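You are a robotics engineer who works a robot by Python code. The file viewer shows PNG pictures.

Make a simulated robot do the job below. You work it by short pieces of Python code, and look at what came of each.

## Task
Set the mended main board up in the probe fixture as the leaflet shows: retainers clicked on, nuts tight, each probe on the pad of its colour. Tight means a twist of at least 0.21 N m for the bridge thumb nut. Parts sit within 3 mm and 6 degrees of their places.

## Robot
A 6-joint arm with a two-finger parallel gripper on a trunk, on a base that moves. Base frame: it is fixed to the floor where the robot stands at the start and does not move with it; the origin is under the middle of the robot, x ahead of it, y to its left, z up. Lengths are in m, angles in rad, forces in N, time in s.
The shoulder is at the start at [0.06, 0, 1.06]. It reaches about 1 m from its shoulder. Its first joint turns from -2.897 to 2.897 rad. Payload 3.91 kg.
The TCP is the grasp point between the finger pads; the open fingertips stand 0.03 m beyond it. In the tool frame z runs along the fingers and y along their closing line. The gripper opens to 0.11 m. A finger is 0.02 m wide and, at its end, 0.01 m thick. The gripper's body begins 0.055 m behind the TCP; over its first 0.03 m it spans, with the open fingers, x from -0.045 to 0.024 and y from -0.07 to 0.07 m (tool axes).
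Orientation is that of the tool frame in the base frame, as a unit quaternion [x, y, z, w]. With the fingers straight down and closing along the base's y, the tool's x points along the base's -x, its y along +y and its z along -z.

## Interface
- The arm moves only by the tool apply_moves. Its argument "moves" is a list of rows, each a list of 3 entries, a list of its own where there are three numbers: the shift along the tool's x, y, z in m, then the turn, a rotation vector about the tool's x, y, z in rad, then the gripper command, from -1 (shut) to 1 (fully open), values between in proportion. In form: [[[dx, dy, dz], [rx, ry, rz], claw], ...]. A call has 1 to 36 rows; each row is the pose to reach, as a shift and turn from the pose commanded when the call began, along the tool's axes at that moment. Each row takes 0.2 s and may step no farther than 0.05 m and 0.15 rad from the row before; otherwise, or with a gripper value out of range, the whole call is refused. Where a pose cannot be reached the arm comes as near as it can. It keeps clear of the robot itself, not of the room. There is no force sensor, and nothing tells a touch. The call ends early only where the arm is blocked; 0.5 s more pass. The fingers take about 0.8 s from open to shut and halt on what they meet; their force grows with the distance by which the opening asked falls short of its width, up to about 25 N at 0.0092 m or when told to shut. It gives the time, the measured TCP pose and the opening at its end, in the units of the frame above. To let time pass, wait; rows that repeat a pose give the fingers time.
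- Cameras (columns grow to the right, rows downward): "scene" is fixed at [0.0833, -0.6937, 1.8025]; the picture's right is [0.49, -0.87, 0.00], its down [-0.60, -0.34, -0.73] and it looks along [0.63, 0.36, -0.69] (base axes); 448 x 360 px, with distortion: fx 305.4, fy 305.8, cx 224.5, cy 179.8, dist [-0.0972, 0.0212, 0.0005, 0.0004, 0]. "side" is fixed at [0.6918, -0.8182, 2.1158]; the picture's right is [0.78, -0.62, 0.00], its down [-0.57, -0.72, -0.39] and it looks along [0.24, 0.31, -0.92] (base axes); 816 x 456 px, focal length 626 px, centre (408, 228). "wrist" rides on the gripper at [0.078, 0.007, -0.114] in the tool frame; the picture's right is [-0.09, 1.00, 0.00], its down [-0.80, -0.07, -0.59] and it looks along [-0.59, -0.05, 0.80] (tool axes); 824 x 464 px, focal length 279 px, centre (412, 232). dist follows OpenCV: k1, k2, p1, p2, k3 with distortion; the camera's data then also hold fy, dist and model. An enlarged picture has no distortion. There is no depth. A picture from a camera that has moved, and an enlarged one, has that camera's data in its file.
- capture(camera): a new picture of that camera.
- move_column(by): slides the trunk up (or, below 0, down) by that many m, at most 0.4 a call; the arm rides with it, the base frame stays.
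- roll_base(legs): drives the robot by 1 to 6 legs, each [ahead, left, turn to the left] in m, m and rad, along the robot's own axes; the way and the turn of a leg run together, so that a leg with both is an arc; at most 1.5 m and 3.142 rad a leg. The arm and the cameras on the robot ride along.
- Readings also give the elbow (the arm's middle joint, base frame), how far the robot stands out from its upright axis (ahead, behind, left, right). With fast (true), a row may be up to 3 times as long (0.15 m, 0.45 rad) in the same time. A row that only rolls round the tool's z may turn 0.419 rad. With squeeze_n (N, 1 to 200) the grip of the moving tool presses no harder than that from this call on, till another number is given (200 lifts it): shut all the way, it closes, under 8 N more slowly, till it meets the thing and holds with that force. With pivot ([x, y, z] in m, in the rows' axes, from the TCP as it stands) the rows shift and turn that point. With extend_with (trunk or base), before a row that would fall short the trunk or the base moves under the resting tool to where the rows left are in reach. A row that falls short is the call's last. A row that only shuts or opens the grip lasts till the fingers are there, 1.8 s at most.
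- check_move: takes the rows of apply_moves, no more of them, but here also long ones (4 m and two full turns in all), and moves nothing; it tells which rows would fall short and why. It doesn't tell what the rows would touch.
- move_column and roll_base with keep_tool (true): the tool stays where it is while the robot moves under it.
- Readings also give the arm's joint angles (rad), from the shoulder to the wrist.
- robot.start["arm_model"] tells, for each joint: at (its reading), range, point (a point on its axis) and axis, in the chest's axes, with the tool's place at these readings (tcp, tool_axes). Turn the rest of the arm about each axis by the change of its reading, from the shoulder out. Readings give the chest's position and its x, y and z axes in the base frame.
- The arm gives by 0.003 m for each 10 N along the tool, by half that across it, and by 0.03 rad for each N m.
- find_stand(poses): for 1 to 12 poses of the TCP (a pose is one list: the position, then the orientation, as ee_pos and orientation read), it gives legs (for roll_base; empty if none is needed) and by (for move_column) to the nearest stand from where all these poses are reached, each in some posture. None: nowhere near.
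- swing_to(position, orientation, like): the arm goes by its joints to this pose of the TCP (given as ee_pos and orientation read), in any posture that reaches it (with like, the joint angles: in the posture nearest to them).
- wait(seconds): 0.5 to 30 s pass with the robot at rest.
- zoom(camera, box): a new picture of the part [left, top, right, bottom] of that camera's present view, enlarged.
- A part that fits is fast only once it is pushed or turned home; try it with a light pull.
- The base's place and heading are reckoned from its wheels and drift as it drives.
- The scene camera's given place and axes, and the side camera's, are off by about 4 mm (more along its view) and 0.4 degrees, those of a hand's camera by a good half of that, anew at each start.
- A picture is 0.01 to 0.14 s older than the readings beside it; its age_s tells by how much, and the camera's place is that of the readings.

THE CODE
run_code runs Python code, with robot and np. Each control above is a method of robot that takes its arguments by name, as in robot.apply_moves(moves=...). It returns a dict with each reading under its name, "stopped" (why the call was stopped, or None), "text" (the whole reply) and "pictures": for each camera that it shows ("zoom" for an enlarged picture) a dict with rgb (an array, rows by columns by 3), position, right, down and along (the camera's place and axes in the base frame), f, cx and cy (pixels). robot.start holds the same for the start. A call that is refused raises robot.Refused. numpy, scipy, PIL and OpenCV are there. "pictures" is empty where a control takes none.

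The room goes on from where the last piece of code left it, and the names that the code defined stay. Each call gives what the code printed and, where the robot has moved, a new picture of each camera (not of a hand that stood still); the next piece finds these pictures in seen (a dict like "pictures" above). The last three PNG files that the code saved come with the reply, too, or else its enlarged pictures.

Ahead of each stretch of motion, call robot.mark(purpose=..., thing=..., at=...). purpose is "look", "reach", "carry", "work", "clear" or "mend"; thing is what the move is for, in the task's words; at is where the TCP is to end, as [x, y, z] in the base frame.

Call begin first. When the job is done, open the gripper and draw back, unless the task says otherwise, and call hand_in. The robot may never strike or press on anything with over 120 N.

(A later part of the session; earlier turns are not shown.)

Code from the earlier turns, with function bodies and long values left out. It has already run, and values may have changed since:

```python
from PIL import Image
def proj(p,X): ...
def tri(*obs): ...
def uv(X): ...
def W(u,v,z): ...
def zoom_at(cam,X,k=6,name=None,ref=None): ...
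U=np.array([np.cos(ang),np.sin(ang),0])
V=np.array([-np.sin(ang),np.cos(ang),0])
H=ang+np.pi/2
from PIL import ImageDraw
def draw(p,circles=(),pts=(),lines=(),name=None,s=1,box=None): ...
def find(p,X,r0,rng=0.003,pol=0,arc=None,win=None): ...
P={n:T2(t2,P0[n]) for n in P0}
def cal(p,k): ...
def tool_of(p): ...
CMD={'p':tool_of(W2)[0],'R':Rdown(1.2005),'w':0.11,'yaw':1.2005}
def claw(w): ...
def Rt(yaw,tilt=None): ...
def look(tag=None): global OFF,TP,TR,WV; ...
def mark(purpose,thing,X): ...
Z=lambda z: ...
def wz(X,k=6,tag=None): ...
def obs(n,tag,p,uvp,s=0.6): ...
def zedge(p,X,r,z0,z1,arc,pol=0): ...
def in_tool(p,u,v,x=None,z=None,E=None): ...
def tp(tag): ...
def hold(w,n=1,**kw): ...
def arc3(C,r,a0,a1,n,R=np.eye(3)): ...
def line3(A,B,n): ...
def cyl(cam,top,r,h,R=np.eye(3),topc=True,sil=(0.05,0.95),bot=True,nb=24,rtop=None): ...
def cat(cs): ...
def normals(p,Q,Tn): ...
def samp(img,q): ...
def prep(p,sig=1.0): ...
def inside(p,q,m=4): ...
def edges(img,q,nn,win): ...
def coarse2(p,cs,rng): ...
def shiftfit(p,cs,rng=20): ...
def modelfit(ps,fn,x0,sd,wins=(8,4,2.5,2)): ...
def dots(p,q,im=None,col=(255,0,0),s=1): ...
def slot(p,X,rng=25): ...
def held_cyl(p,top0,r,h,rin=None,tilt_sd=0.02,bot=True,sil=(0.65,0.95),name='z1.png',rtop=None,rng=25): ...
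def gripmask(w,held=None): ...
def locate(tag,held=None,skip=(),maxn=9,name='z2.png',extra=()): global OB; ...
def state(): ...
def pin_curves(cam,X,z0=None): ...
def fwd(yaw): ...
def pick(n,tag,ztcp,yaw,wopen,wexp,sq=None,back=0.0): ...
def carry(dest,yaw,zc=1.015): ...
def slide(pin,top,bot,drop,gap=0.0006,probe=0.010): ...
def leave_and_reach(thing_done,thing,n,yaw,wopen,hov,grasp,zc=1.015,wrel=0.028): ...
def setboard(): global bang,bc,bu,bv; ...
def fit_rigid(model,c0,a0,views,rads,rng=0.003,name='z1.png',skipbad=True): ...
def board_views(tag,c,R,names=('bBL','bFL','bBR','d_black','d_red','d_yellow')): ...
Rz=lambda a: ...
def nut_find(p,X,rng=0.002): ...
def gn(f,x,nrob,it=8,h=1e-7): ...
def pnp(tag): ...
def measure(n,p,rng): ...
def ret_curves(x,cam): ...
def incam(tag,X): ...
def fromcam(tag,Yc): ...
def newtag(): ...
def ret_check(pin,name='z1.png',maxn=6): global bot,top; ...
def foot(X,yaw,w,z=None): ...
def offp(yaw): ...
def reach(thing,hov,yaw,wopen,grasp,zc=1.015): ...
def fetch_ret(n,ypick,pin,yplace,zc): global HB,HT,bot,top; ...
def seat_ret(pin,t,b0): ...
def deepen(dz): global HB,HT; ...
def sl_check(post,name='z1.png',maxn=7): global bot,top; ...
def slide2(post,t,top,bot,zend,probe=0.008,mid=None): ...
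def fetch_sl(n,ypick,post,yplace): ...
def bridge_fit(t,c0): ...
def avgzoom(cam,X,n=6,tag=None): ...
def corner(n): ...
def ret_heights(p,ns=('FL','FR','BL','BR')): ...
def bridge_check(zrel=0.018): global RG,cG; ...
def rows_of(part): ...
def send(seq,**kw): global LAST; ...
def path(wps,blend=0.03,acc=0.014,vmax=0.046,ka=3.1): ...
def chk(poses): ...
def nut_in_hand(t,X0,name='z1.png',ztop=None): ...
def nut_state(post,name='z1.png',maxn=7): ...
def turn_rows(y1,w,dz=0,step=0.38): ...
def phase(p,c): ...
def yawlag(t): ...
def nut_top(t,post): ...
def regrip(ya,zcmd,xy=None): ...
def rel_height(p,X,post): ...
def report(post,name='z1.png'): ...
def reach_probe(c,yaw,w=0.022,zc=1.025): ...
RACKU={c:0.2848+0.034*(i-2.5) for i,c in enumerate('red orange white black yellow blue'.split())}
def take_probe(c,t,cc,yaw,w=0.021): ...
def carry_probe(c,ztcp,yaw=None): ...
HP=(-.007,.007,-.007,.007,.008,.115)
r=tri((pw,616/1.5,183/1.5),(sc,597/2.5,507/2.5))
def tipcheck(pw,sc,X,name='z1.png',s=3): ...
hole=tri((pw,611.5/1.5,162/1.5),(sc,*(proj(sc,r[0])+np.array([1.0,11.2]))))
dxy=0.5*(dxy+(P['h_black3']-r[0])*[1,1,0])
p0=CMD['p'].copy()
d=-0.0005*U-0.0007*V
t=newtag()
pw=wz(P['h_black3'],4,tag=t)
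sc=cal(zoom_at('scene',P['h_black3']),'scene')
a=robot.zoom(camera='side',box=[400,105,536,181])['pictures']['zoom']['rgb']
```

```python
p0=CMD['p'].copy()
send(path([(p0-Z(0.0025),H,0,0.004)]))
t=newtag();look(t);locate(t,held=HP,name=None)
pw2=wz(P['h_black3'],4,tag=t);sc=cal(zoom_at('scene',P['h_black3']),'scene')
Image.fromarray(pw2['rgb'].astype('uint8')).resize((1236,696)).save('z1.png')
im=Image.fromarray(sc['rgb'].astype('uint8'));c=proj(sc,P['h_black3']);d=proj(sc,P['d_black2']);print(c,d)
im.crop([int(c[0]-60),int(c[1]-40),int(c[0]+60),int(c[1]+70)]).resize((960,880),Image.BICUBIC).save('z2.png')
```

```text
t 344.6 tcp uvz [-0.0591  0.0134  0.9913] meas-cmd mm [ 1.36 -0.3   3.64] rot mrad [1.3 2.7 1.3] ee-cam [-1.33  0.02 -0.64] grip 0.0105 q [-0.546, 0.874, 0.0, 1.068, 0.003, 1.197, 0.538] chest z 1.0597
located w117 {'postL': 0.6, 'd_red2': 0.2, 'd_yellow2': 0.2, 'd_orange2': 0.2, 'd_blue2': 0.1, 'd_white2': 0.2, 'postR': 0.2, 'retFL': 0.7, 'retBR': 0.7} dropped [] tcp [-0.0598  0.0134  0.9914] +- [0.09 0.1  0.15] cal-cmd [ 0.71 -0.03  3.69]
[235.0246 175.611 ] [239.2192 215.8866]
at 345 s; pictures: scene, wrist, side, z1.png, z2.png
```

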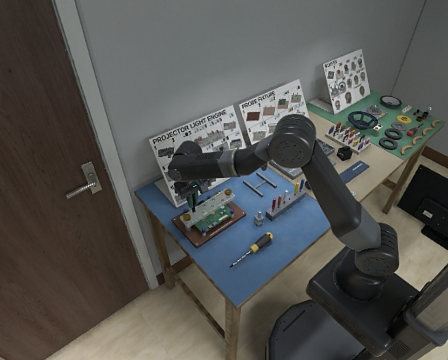

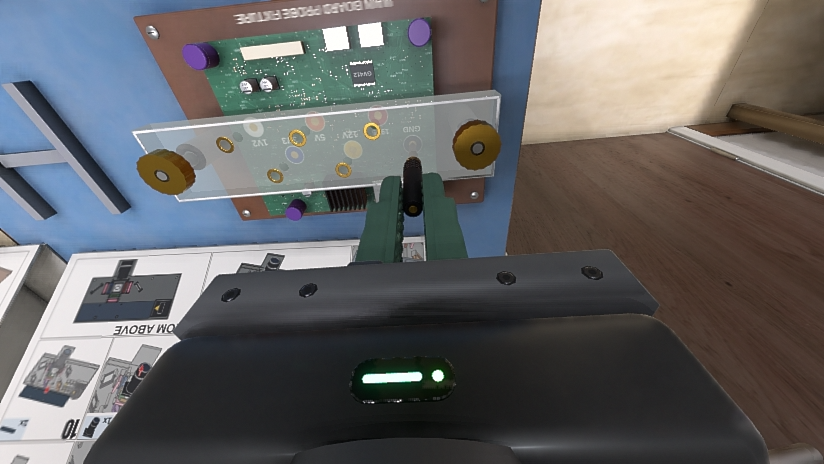

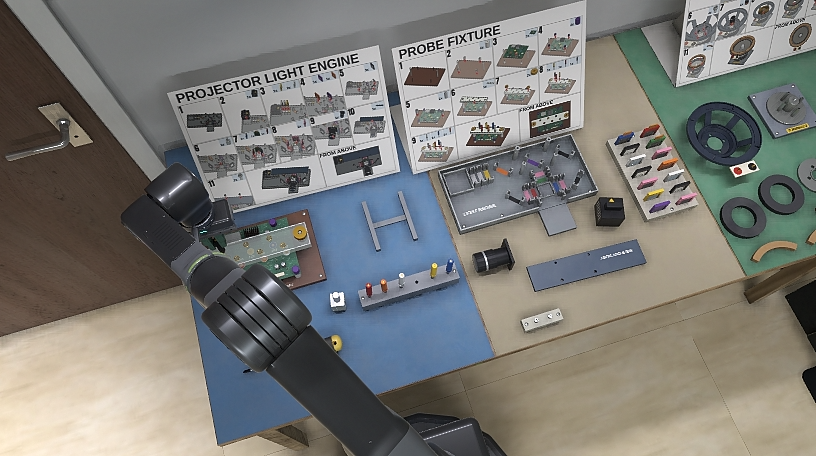

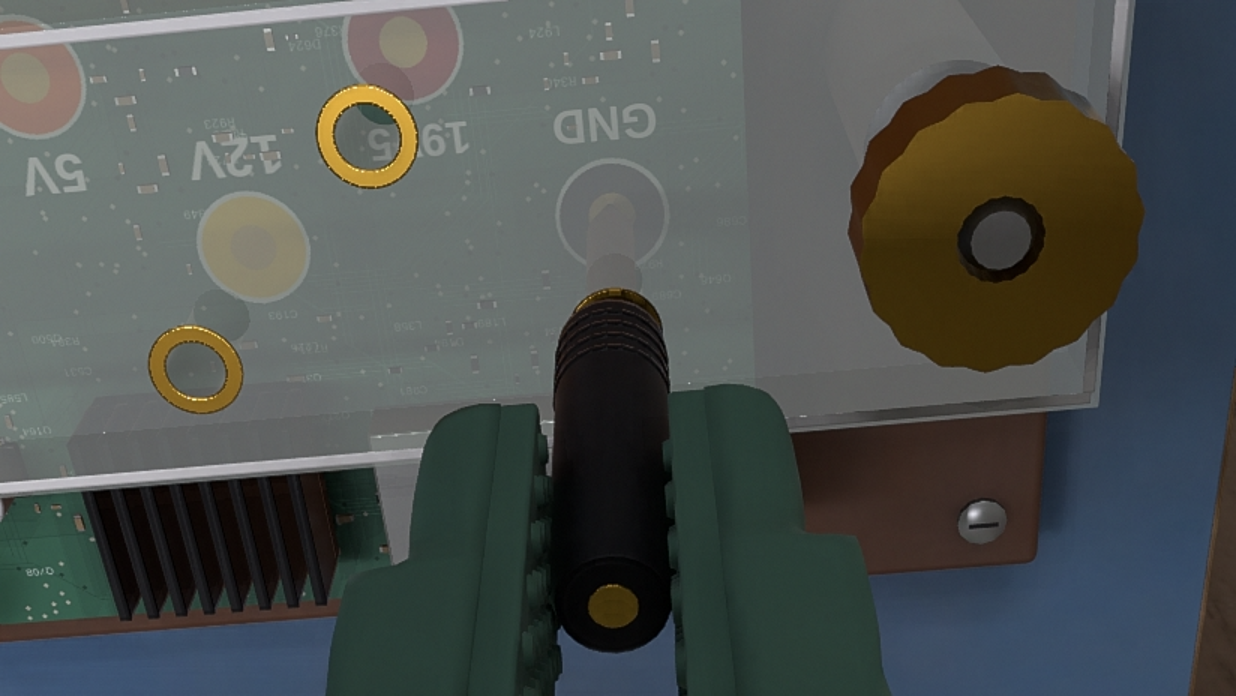

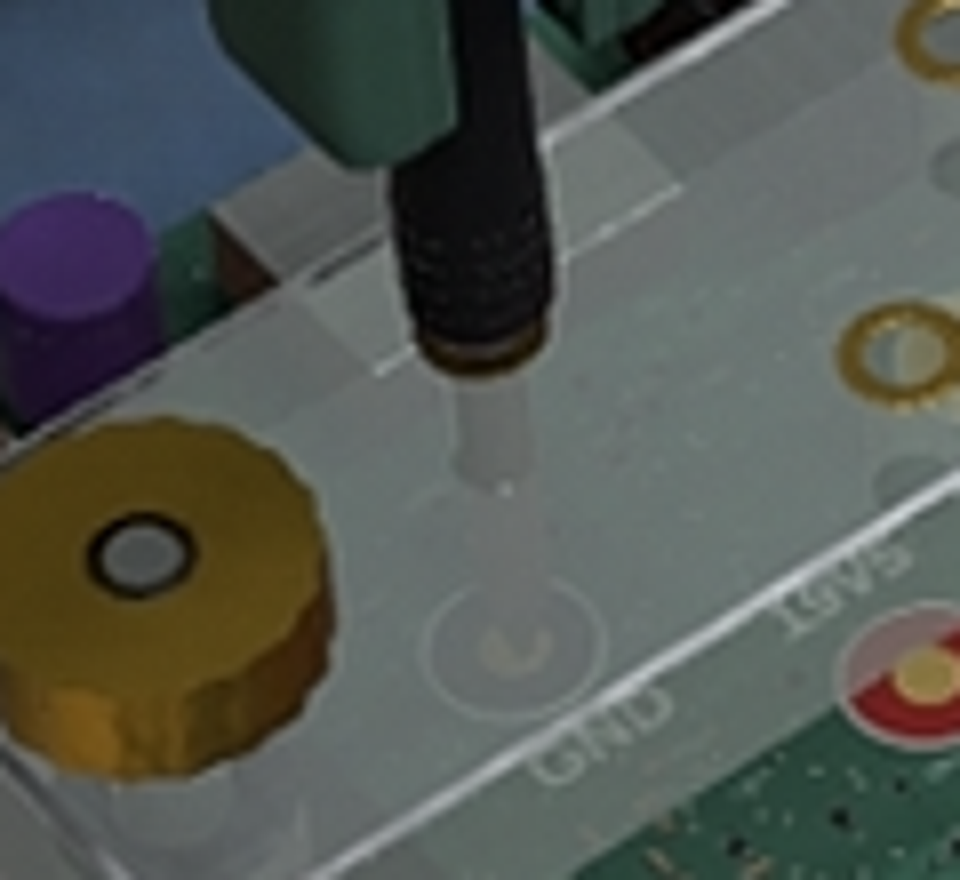

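```python
def let_go(c,ease=0.0025,w=0.022):
    mark('clear',c+' probe',np.r_[CMD['p'][:2],1.025])
    if ease>0.0008: send([(CMD['p']+Z(ease),CMD['R'],w,CMD['yaw'])])
    hold(w);print('open',LAST['gripper_width'])
    assert LAST['gripper_width']>0.017
YR=H-1.0
print(chk([(P['p_red']+Z(0.075),YR),(P['p_red']+Z(0.011),YR)]))
let_go('black')
t,cc,k=reach_probe('red',YR,zc=1.028)
sc=cal(zoom_at('scene',P['h_black3']),'scene');Image.fromarray(sc['rgb'].astype('uint8')).resize((1120,900),Image.BICUBIC).save('z2.png')
```

```text
every row is in reach
None
open 0.0214
t 349.2 tcp uvz [ 0.2026 -0.1559  0.9987] meas-cmd mm [ 0.7  -2.24  2.91] rot mrad [ 2.   1.  -1.1] ee-cam [ 1.63  1.07 -0.49] grip 0.0214 q [-0.171, 0.445, 0.0, 1.81, 0.0, 0.885, 1.168] chest z 1.0593
probe top seen at [-0.0622 -0.9501  0.    ] 0.0019516831415215675 1.0
at 349 s; pictures: scene, wrist, side, z1.png, z2.png
```

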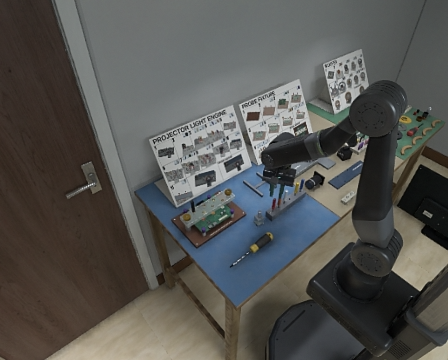

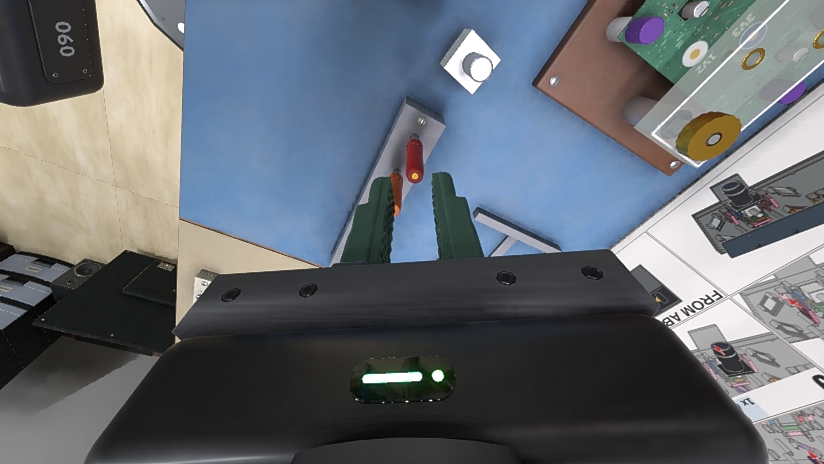

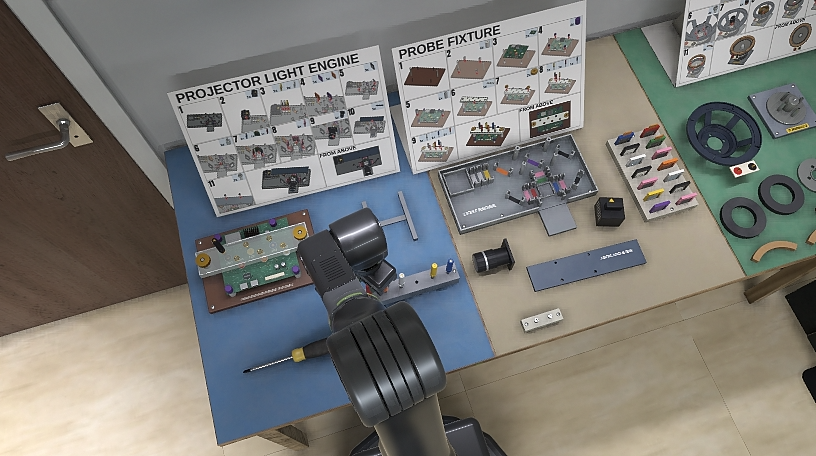

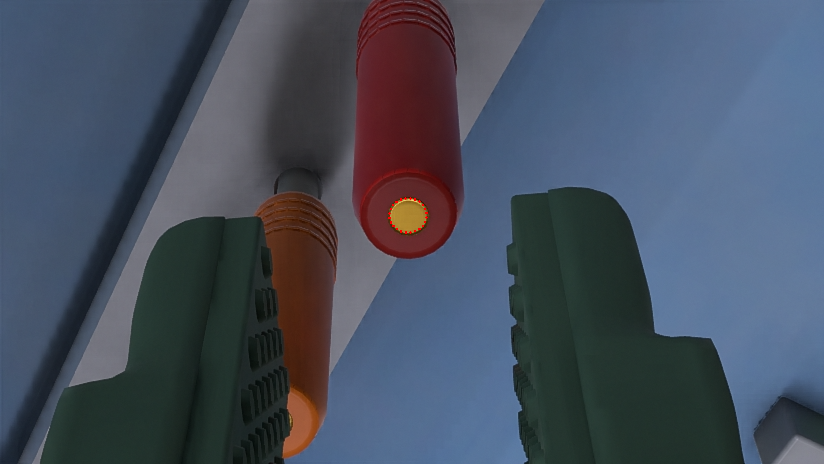

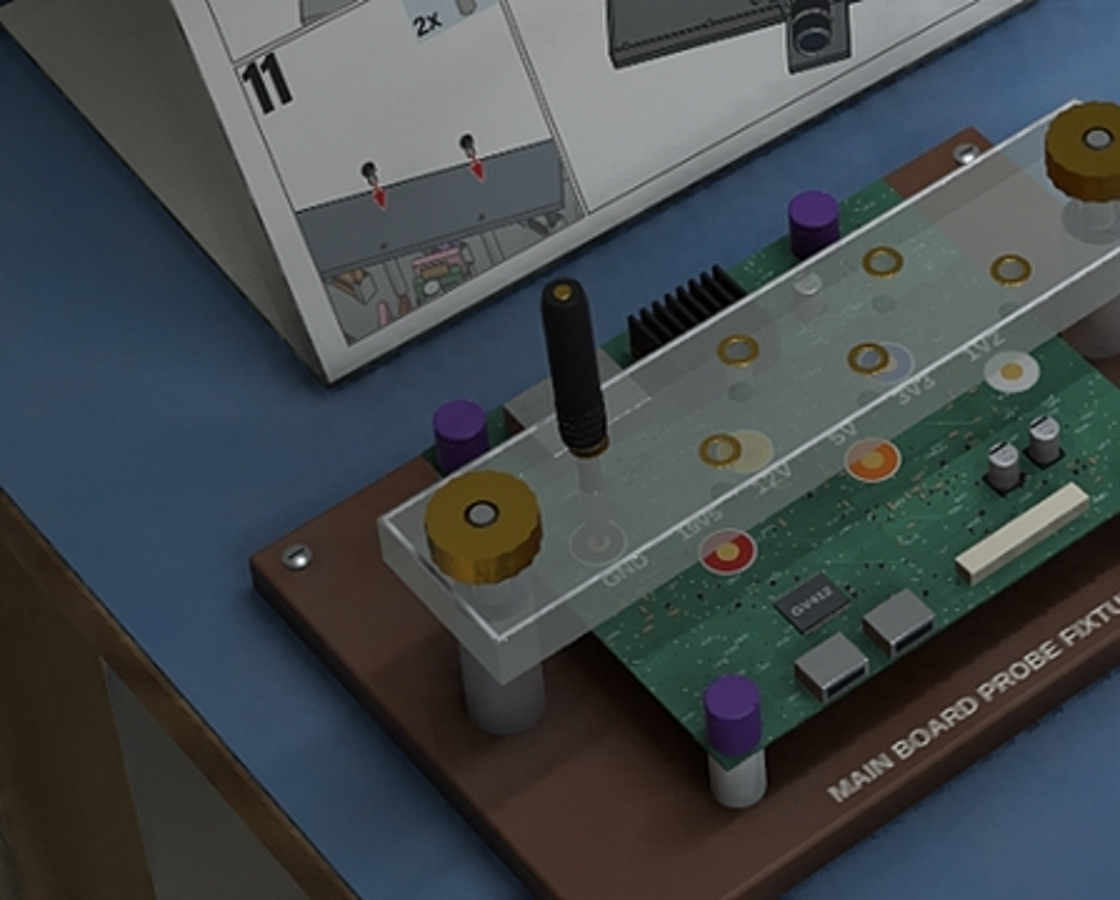

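```python
locate(t,name='z2.png')
def top_of(c,t):
    X=P['p_'+c];p=wz(X,k=6,tag=t);cc,rad,e,k=find(p,X,0.00217,0.0035,win=0.0003);print('probe top seen at',(uv(cc)-uv(X))*1000,rad,k);draw(p,[(cc,rad)],name='z1.png');return cc,k
cc,k=top_of('red',t)
print(uv(cc),uv(tp(t)),uv(CMD['p']),RACKU)
```

```text
located w118 {'postR': 0.7, 'd_white2': 0.6, 'd_blue2': 0.3, 'scrFR': 0.1, 'retFR': 0.1, 'scrBR': 0.5, 'retBR': 1.1} dropped [] tcp [ 0.2032 -0.1547  0.9981] +- [0.15 0.19 0.26] cal-cmd [ 1.69 -1.4   2.29]
probe top seen at [0.3373 0.0417 0.    ] 0.0019455003330499532 1.0
[ 0.2024 -0.154   0.9498] [ 0.2032 -0.1547  0.9981] [ 0.2012 -0.154   0.9958] {'red': 0.19979999999999998, 'orange': 0.2338, 'white': 0.2678, 'black': 0.3018, 'yellow': 0.3358, 'blue': 0.3698}
at 349 s; pictures: z2.png, z1.png
```

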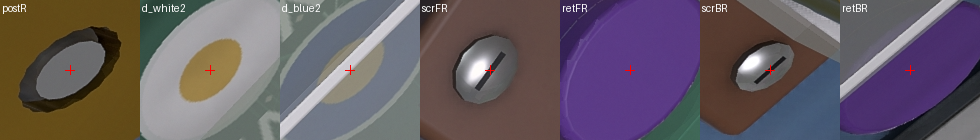

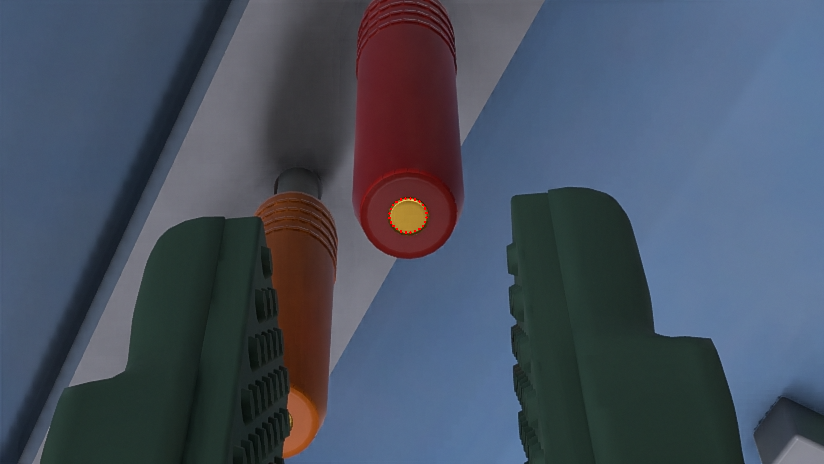

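```python
GR={}
def take_probe(c,t,cc,yaw,w=0.021,off=None):
    off=(tp(t)-CMD['p']) if off is None else off
    hole=W(RACKU[c],-0.1551,0);f=fwd(yaw);s=np.array([f[1],-f[0],0])
    lean=(cc-hole)*[1,1,0];th=(lean@f)/0.075;tilt=np.cross([0,0,1],f)*th
    g=cc-s*(lean@s)*0.7+f*th*0.011;g[2]=P['p_'+c][2]+0.011
    print('lean along fwd mm',lean@f*1000,'along closing',lean@s*1000)
    send(path([(g-off,yaw,w,0.016,tilt)]));hold(0.0);print('grip',LAST['gripper_width'])
    assert 0.008<LAST['gripper_width']<0.0135
    zs=[tool_of(robot.capture(camera='wrist')['pictures']['wrist'])[0][2],LAST['ee_pos'][2]];GR[c]=np.mean(zs)-0.8548;print('tip below tcp (raw)',GR[c])
def carry_probe(c,ztcp=1.043,yaw=None):
    yaw=H if yaw is None else yaw
    X=P['h_'+c+'3'];mark('carry',c+' probe',np.r_[X[:2],0.9915]);p0=CMD['p'];dest=np.r_[X[:2],ztcp]-np.array([0.0,0.0,0.0002]);z3=np.zeros(3)
    send(path([(p0+Z(0.04),CMD['yaw'],0,0.018),(np.r_[p0[:2],1.088],CMD['yaw'],0),(np.r_[dest[:2],1.088],yaw,0,None,z3),(dest,yaw,0,0.025)],blend=0.02))
def hover_view(c):
    global t,pw,sc
    t=newtag();look(t);locate(t,held=HP,name=None)
    X=P['h_'+c+'3'];pw=wz(X,4,tag=t);sc=cal(zoom_at('scene',X),'scene')
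    tipn=tp(t)+TR[:,2]*0.1062
    ims=[];s=4
    for p in (pw,sc):
        im=Image.fromarray(p['rgb'].astype('uint8'));q=proj(p,X);box=[int(q[0]-60),int(q[1]-70),int(q[0]+60),int(q[1]+70)]
        im=im.crop(box).resize((120*s,140*s),Image.BICUBIC);d=ImageDraw.Draw(im)
        for Y,col in ((X,(0,255,255)),(tipn,(255,0,0))):
            x,y=(proj(p,Y)-box[:2])*s;d.ellipse([x-2,y-2,x+2,y+2],outline=col)
        ims.append(im);p['box']=box
    o=Image.new('RGB',(240*s,140*s));o.paste(ims[0],(0,0));o.paste(ims[1],(120*s,0));o.save('z1.png')
    Image.fromarray(pw['rgb'].astype('uint8')).resize((1236,696)).save('z2.png')
    print('nominal tip',uv(tipn),'hole',uv(X))
    for p,o in ((pw,0),(sc,480)): print('  hole px',((proj(p,X)-p['box'][:2])*s+[o,0]).round(1),'tip px',((proj(p,tipn)-p['box'][:2])*s+[o,0]).round(1))
def tri2(a,b):
    return tri((pw,pw['box'][0]+a[0]/4,pw['box'][1]+a[1]/4),(sc,sc['box'][0]+(b[0]-480)/4,sc['box'][1]+b[1]/4))
take_probe('red',t,cc,YR,off=(tp(t)-CMD['p'])*0.7)
carry_probe('red')
hover_view('red')
```

```text
lean along fwd mm 2.748608011143781 along closing 0.44978457369461056
grip 0.0108
tip below tcp (raw) 0.10626153251253623
t 355.4 tcp uvz [-0.0364 -0.0108  1.0437] meas-cmd mm [0.1  0.79 0.94] rot mrad [-3.9  3.8 -2.2] ee-cam [ 2.25  0.53 -0.54] grip 0.0104 q [-0.532, 0.752, 0.0, 1.133, 0.003, 1.258, 0.527] chest z 1.06
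located w119 {'postL': 0.2, 'd_black2': 0.4, 'd_yellow2': 0.2, 'd_orange2': 0.3, 'postR': 0.7, 'd_blue2': 0.1, 'd_white2': 0.1, 'retBR': 0.5} dropped [] tcp [-0.0363 -0.0098  1.0433] +- [0.15 0.15 0.17] cal-cmd [0.56 1.71 0.5 ]
nominal tip [-0.0365 -0.0103  0.9371] hole [-0.0362 -0.0116  0.9259]
  hole px [240.5 283.2] tip px [249.8 380.5]
  hole px [721.7 280.7] tip px [711.8 230.6]
at 355 s; pictures: scene, wrist, side, z1.png, z2.png
```

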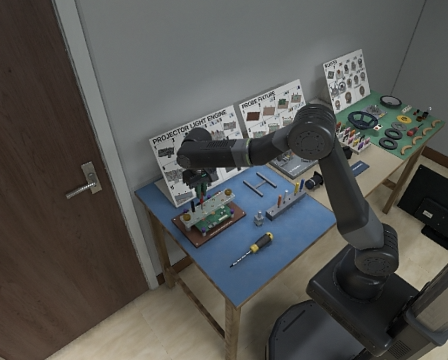

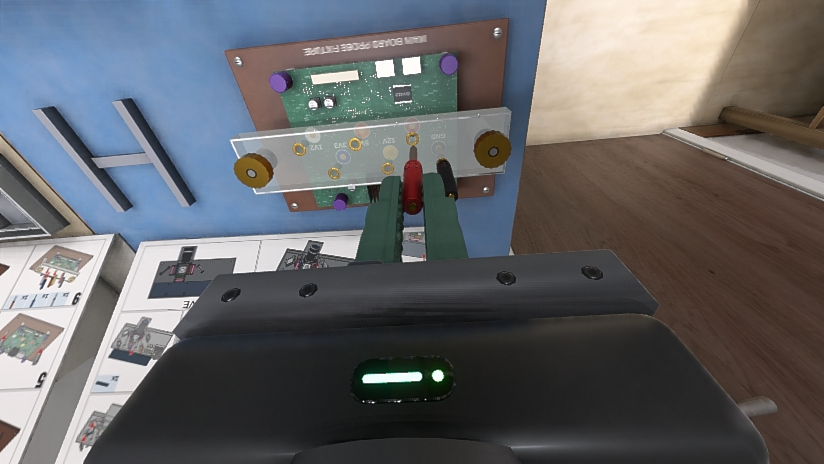

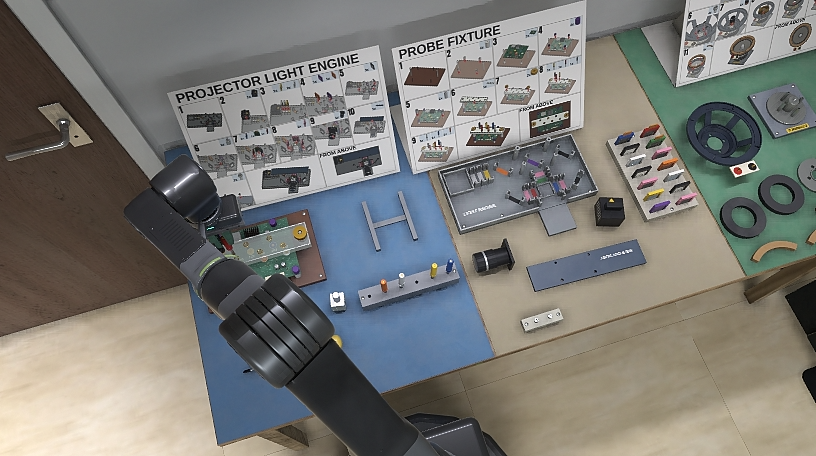

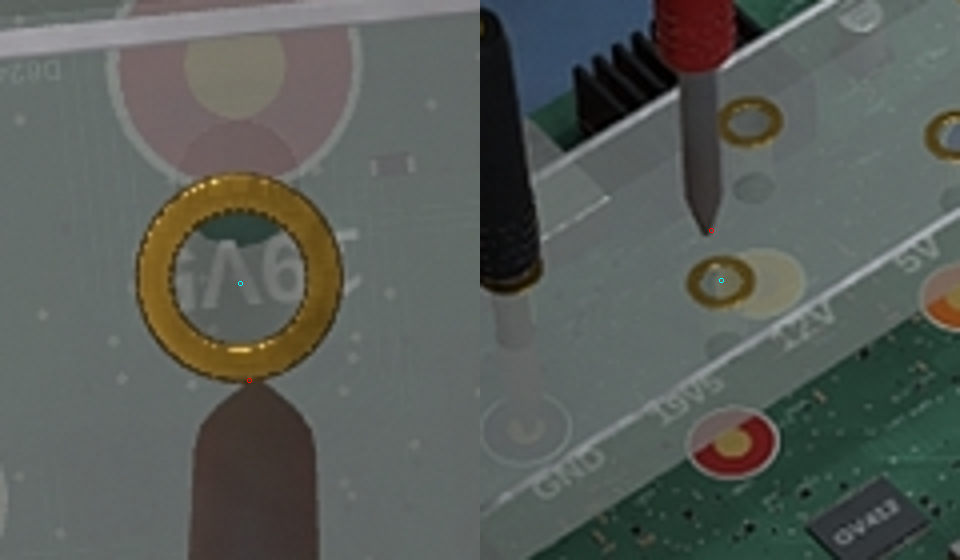

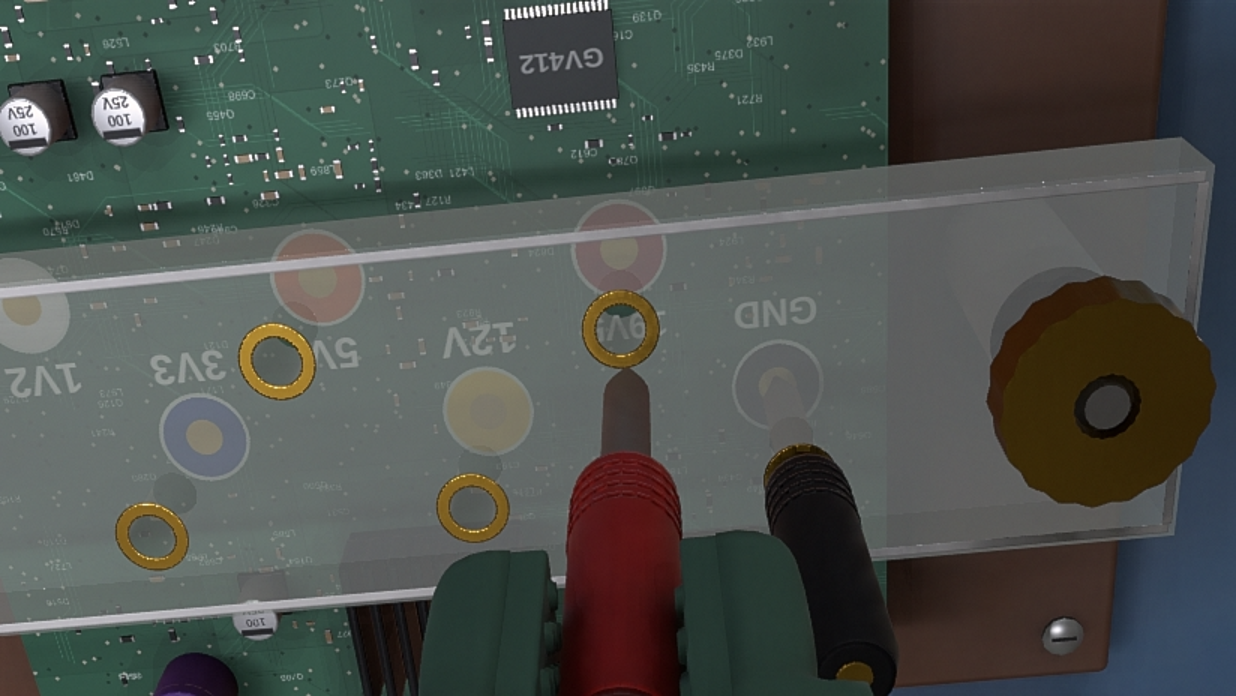

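```python
def insert_probe(c,tipw,tips,holew,holes,lag=np.array([0.0005,0.0004,0.0]),press=0.0025):
    tip,e1=tri2(tipw,tips);hole,e2=tri2(holew,holes);T=tp(t)
    print('tip',uv(tip),np.round(e1,4),'hole',uv(hole),np.round(e2,4),'tip-tcp uvz mm',np.round(np.array([(tip-T)@U,(tip-T)@V,(tip-T)[2]])*1000,2))
    hole=0.5*(hole+P['h_'+c+'3']);d=(hole-tip)*[1,1,0];assert np.linalg.norm(d)<0.005
    L=0.5*((T-tip)[2]+0.1062);zs=0.8853+L;xy=(T+d-lag)[:2]
    mark('work',c+' probe',np.r_[(T+d)[:2],zs])
    send(path([(np.r_[xy,0.9259+L+0.001],H,0,0.008),(np.r_[xy,0.9259+L-0.010],H,0,0.008),(np.r_[xy,zs+0.005],H,0,0.012),(np.r_[xy,zs-press],H,0,0.004)],blend=0.004))
    t2=newtag();look(t2);locate(t2,held=HP,name=None,skip=['d_'+k+'2' for k in DONE+[c]])
    X=P['h_'+c+'3'];Image.fromarray(wz(X,4,tag=t2)['rgb'].astype('uint8')).resize((1236,696)).save('z1.png')
    s_=cal(zoom_at('scene',X),'scene');im=Image.fromarray(s_['rgb'].astype('uint8'));q=proj(s_,X)
    im.crop([int(q[0]-80),int(q[1]-50),int(q[0]+80),int(q[1]+70)]).resize((960,720),Image.BICUBIC).save('z2.png')
    print('seat expected at tcp z',round(zs,4),'is',round(tp(t2)[2],4));return tp(t2)[2]-CMD['p'][2]
DONE=['black']
lagz=insert_probe('red',(255,380),(707,234),(239.5,278),(720,282))
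```

```text
tip [-0.0369 -0.0097  0.936 ] [0.0002 0.0002] hole [-0.0363 -0.0116  0.9256] [0.0002 0.0002] tip-tcp uvz mm [  -0.59    0.02 -107.32]
t 357.0 tcp uvz [-0.036  -0.0128  0.9932] meas-cmd mm [-0.27 -0.55  3.63] rot mrad [ 3.  -1.1 -3.2] ee-cam [ 1.43  0.28 -0.79] grip 0.0104 q [-0.534, 0.805, 0.0, 1.197, 0.0, 1.136, 0.529] chest z 1.0601
located w120 {'postL': 1.0, 'd_orange2': 0.1, 'd_blue2': 0.1, 'd_white2': 0.0, 'postR': 0.1, 'retFL': 1.7, 'retBR': 0.4, 'retFR': 0.5, 'scrFL': 0.4} dropped [] tcp [-0.0357 -0.0123  0.9925] +- [0.1  0.1  0.11] cal-cmd [ 0.16 -0.25  2.96]
seat expected at tcp z 0.9921 is 0.9925
at 357 s; pictures: scene, wrist, side, z1.png, z2.png
```

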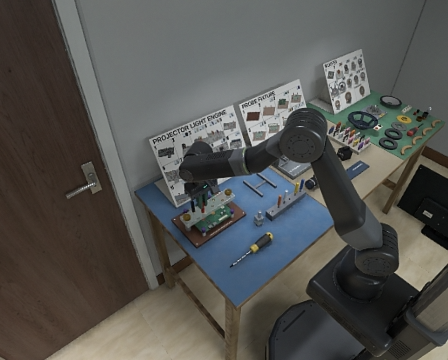

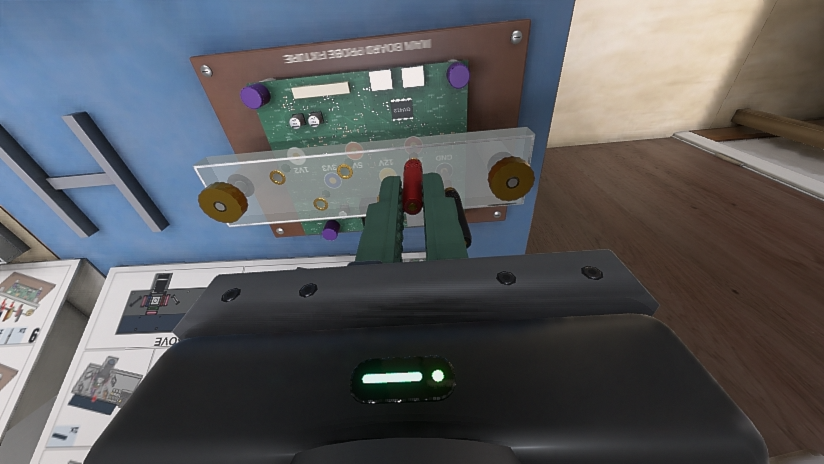

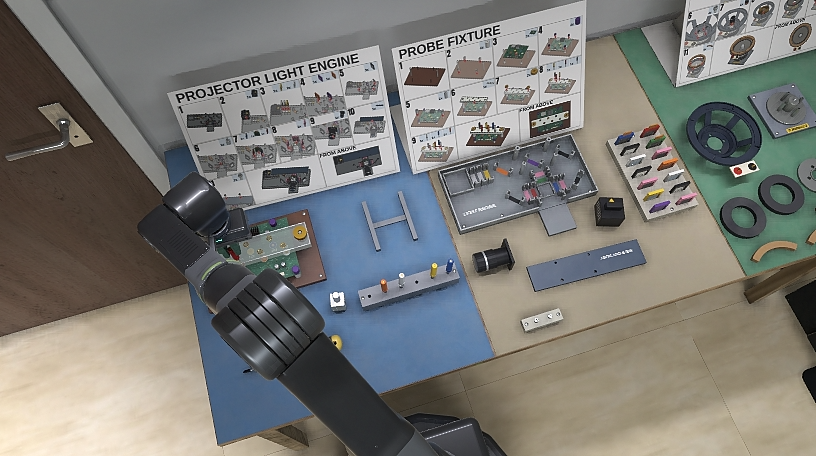

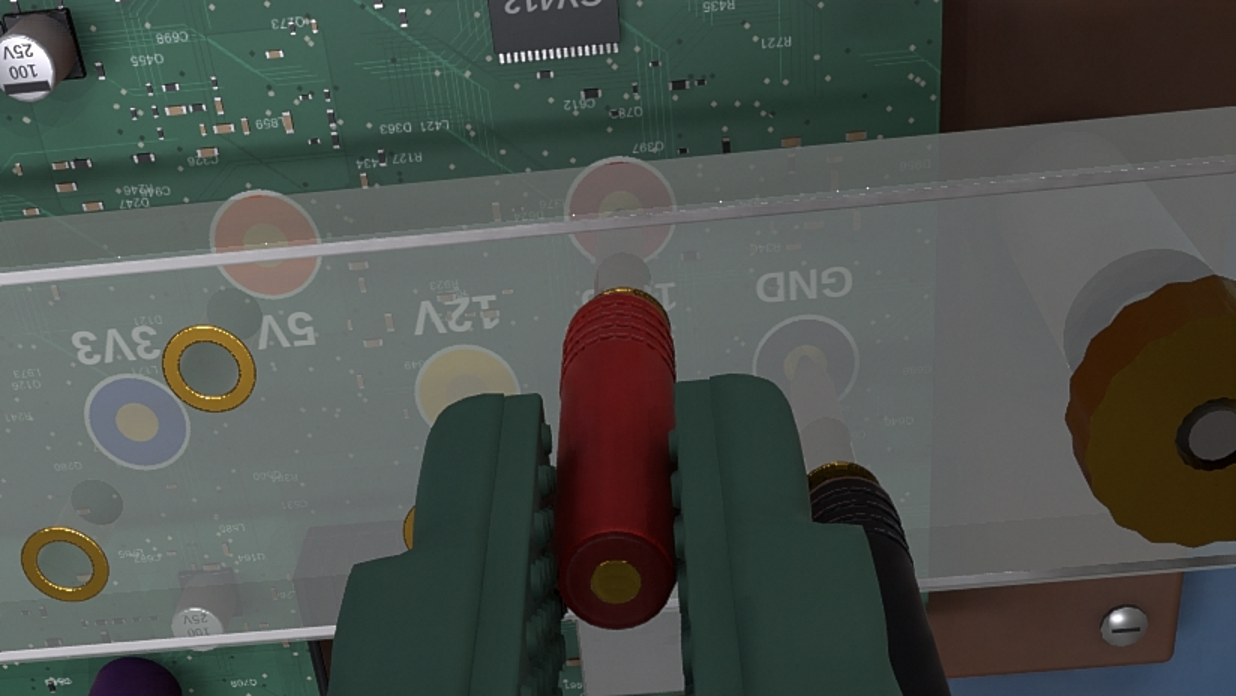

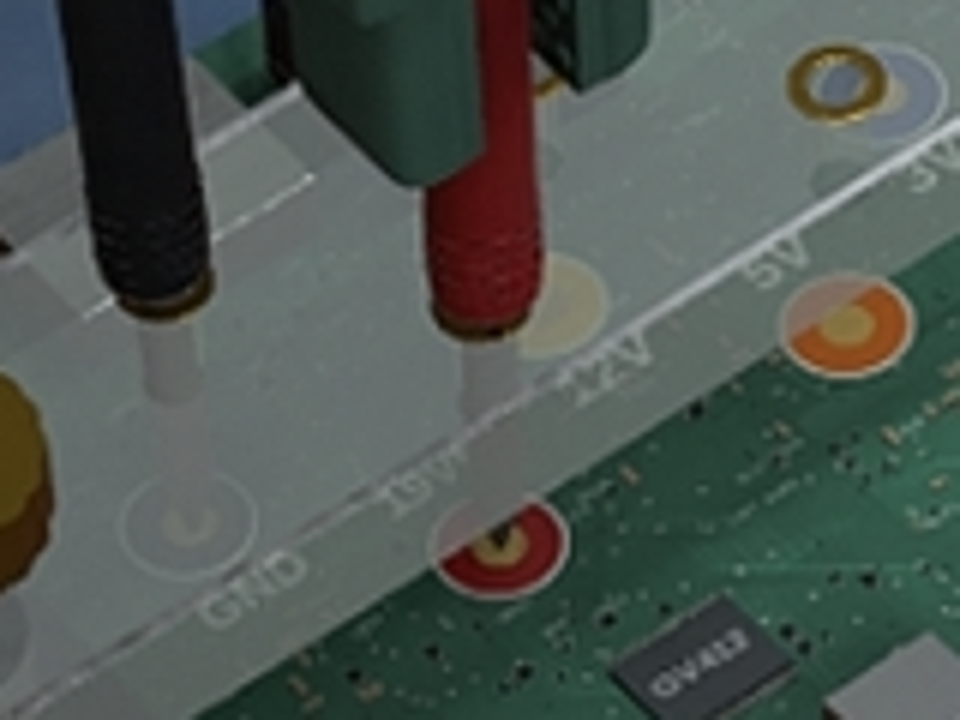

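```python
def take_probe(c,t,cc,yaw,w=0.021,off=None):
    off=(tp(t)-CMD['p']) if off is None else off
    hole=W(RACKU[c],-0.1551,0);f=fwd(yaw);s=np.array([f[1],-f[0],0])
    lean=(P['p_'+c]-hole)*[1,1,0];th=(lean@f)/0.075;tilt=np.cross([0,0,1],f)*th
    g=cc-s*(lean@s)*0.7+f*th*0.011;g[2]=P['p_'+c][2]+0.011
    print('lean along fwd mm',lean@f*1000,'along closing',lean@s*1000)
    send(path([(g-off,yaw,w,0.016,tilt)]));hold(0.0);print('grip',LAST['gripper_width'])
    assert 0.008<LAST['gripper_width']<0.0135
    zs=[tool_of(robot.capture(camera='wrist')['pictures']['wrist'])[0][2],LAST['ee_pos'][2]];GR[c]=np.mean(zs)-0.8548;print('tip below tcp (raw)',GR[c])
let_go('red',ease=0.0022);DONE.append('red')
t,cc,k=reach_probe('yellow',H,zc=1.028)
sc=cal(zoom_at('scene',P['h_red3']),'scene');Image.fromarray(sc['rgb'].astype('uint8')).resize((1120,900),Image.BICUBIC).save('z2.png')
```

```text
open 0.0216
t 362.0 tcp uvz [ 0.3363 -0.1549  0.9953] meas-cmd mm [-1.16 -0.51 -0.51] rot mrad [-1.8  1.3 -1.3] ee-cam [ 1.73 -0.83  0.03] grip 0.0216 q [0.166, 0.494, 0.0, 1.744, 0.0, 0.906, -0.171] chest z 1.0598
probe top seen at [-0.7609 -0.4062  0.    ] 0.002191060736359146 0.9583333333333334
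at 362 s; pictures: scene, wrist, side, z1.png, z2.png
```

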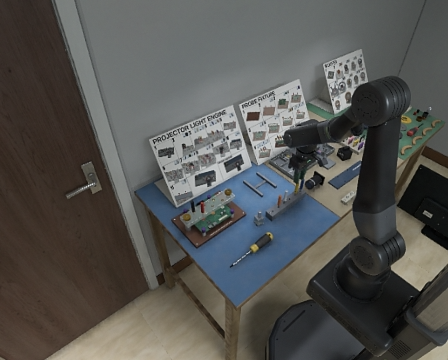

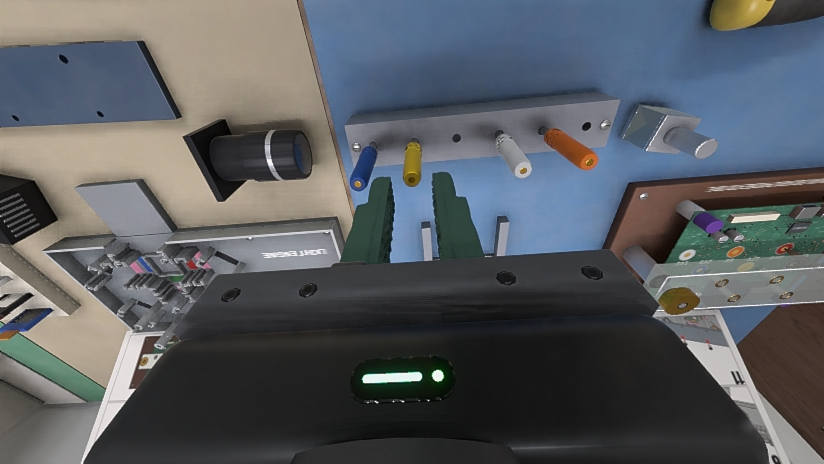

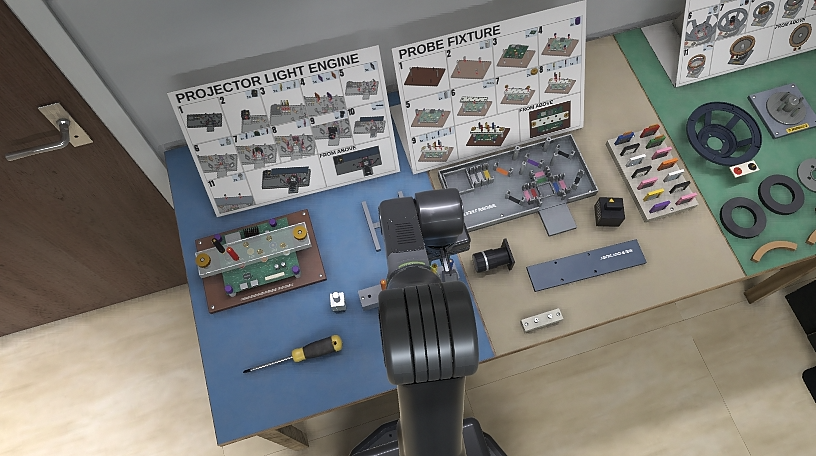

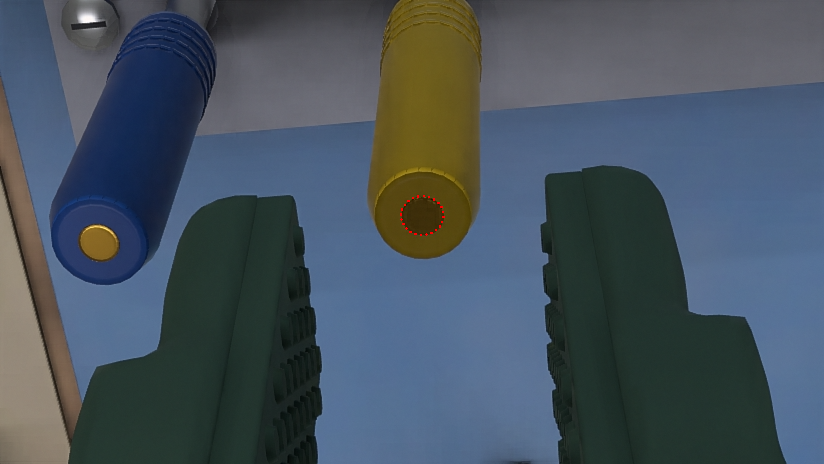

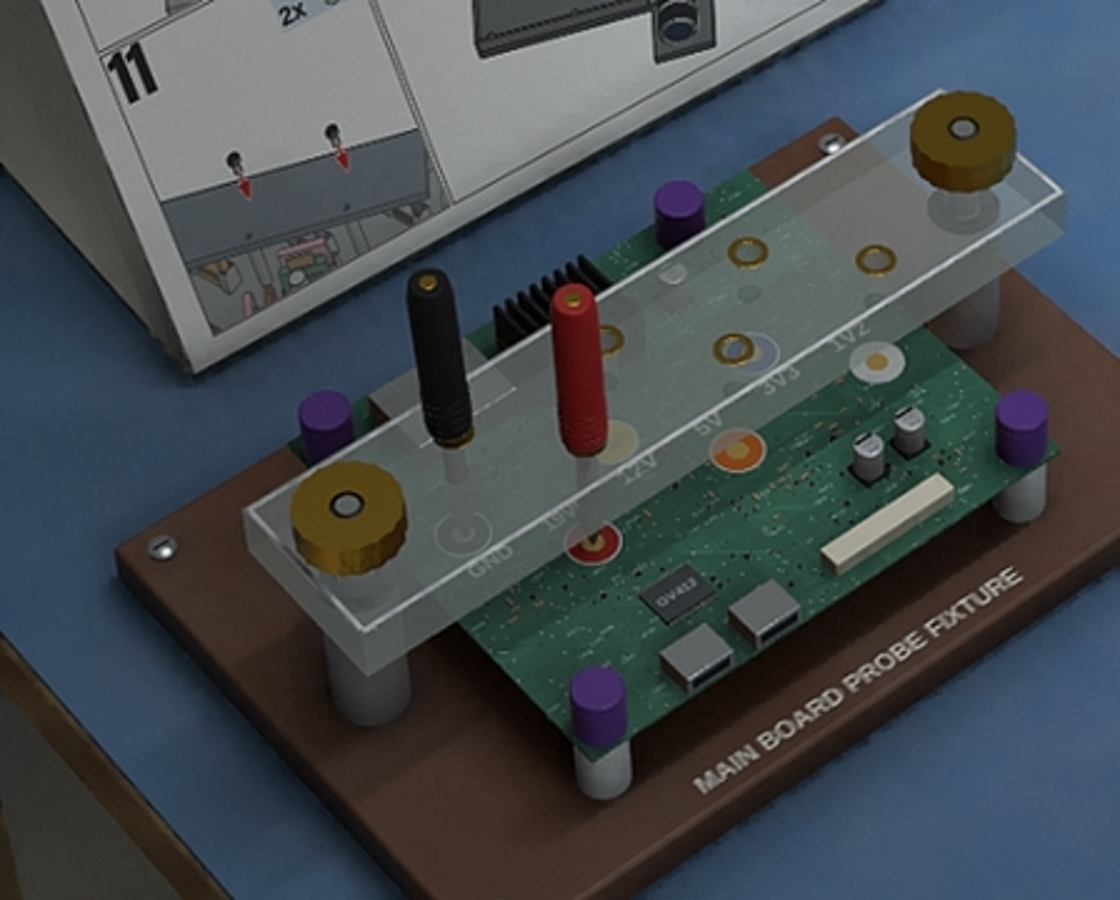

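```python
take_probe('yellow',t,cc,H)
carry_probe('yellow')
hover_view('yellow')
```

```text
lean along fwd mm 1.0642755381116418 along closing 2.289566122305274
grip 0.0106
tip below tcp (raw) 0.10711680377637478
t 368.2 tcp uvz [-0.0119  0.0143  1.043 ] meas-cmd mm [1.01 1.65 0.24] rot mrad [-4.1 -2.7 -2.3] ee-cam [ 0.71 -0.64 -0.84] grip 0.0105 q [-0.478, 0.78, 0.0, 1.082, -0.002, 1.281, 0.475] chest z 1.0603
located w122 {'postL': 0.0, 'postR': 0.2, 'd_yellow2': 0.4, 'd_orange2': 0.1, 'd_red2': 0.1, 'd_blue2': 0.1, 'd_black2': 0.1, 'd_white2': 0.1, 'retBL': 0.4} dropped [] tcp [-0.0118  0.014   1.043 ] +- [0.15 0.13 0.15] cal-cmd [0.95 1.33 0.21]
nominal tip [-0.0114  0.0137  0.9368] hole [-0.0122  0.0124  0.9259]
  hole px [242.4 283.8] tip px [228.  381.9]
  hole px [720.  283.2] tip px [716.3 230.9]
at 368 s; pictures: scene, wrist, side, z1.png, z2.png
```

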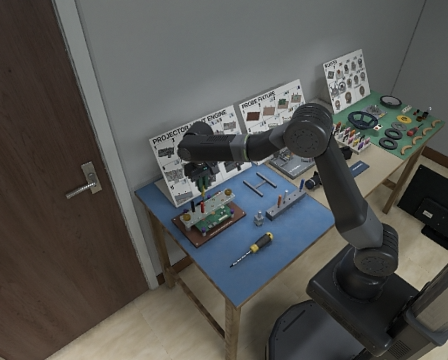

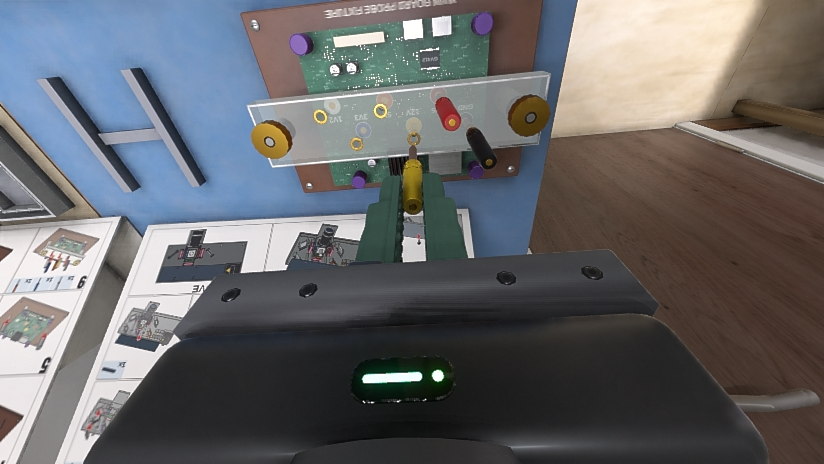

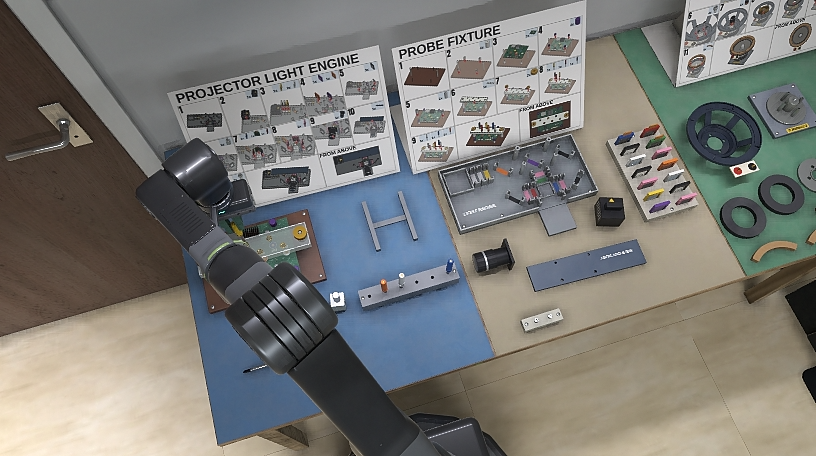

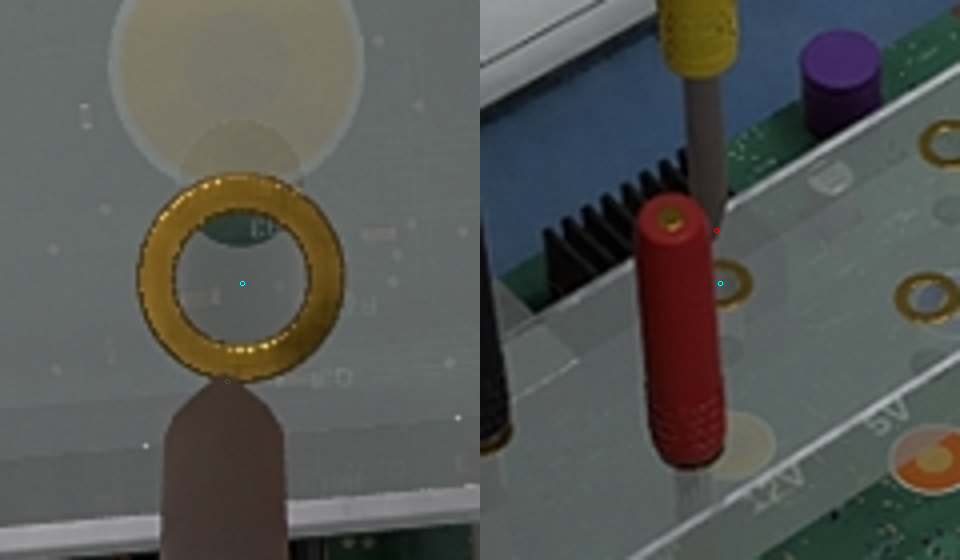

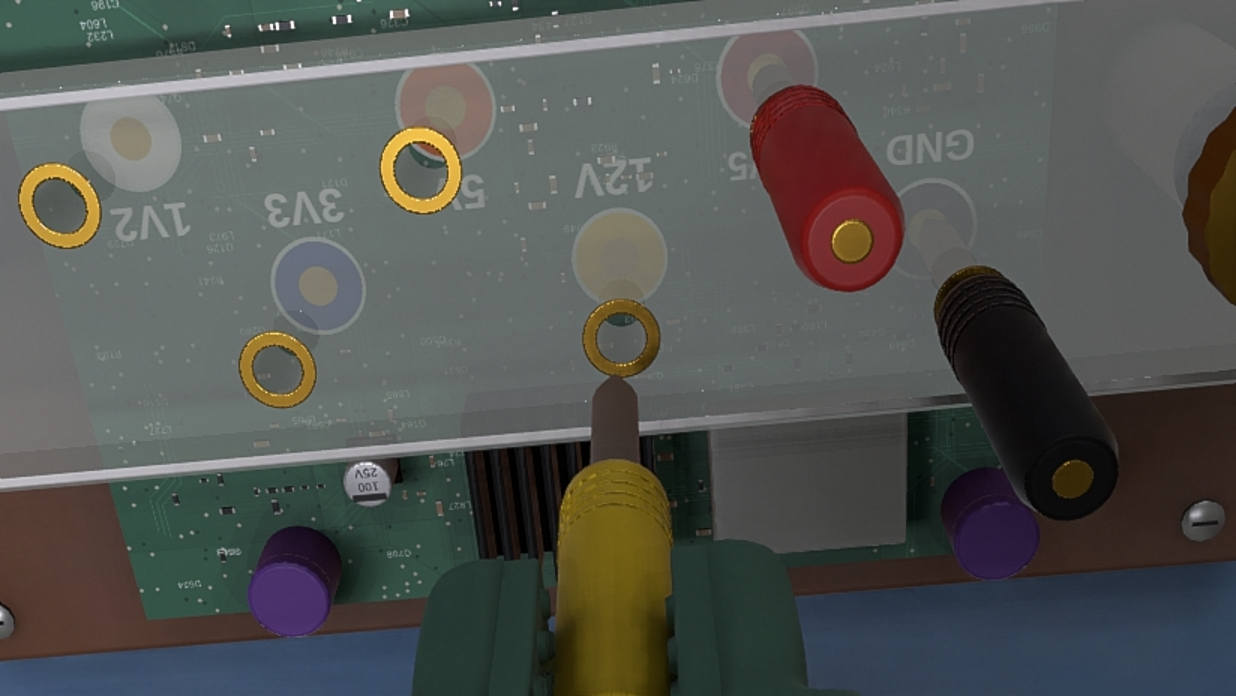

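```python
lagz=insert_probe('yellow',(224.5,376),(714,238),(241.5,278),(719,284),lag=np.array([0.0004,0.0002,0]))
```

```text
tip [-0.0113  0.0144  0.9344] [0.0002 0.0002] hole [-0.0123  0.0123  0.9258] [0.0002 0.0002] tip-tcp uvz mm [   0.54    0.36 -108.63]
t 370.0 tcp uvz [-0.0123  0.0122  0.9935] meas-cmd mm [0.96 0.14 3.32] rot mrad [ 0.3 -2.2  0.4] ee-cam [ 0.45 -1.64 -1.04] grip 0.0105 q [-0.482, 0.829, 0.0, 1.145, -0.002, 1.164, 0.478] chest z 1.0601
located w123 {'postL': 1.0, 'd_orange2': 0.3, 'd_blue2': 0.2, 'postR': 0.6, 'd_white2': 0.3, 'retFL': 0.7, 'retFR': 0.5, 'scrBL': 0.5} dropped [] tcp [-0.0122  0.0112  0.994 ] +- [0.1  0.09 0.1 ] cal-cmd [ 0.73 -0.79  3.74]
seat expected at tcp z 0.9927 is 0.994
at 370 s; pictures: scene, wrist, side, z1.png, z2.png
```

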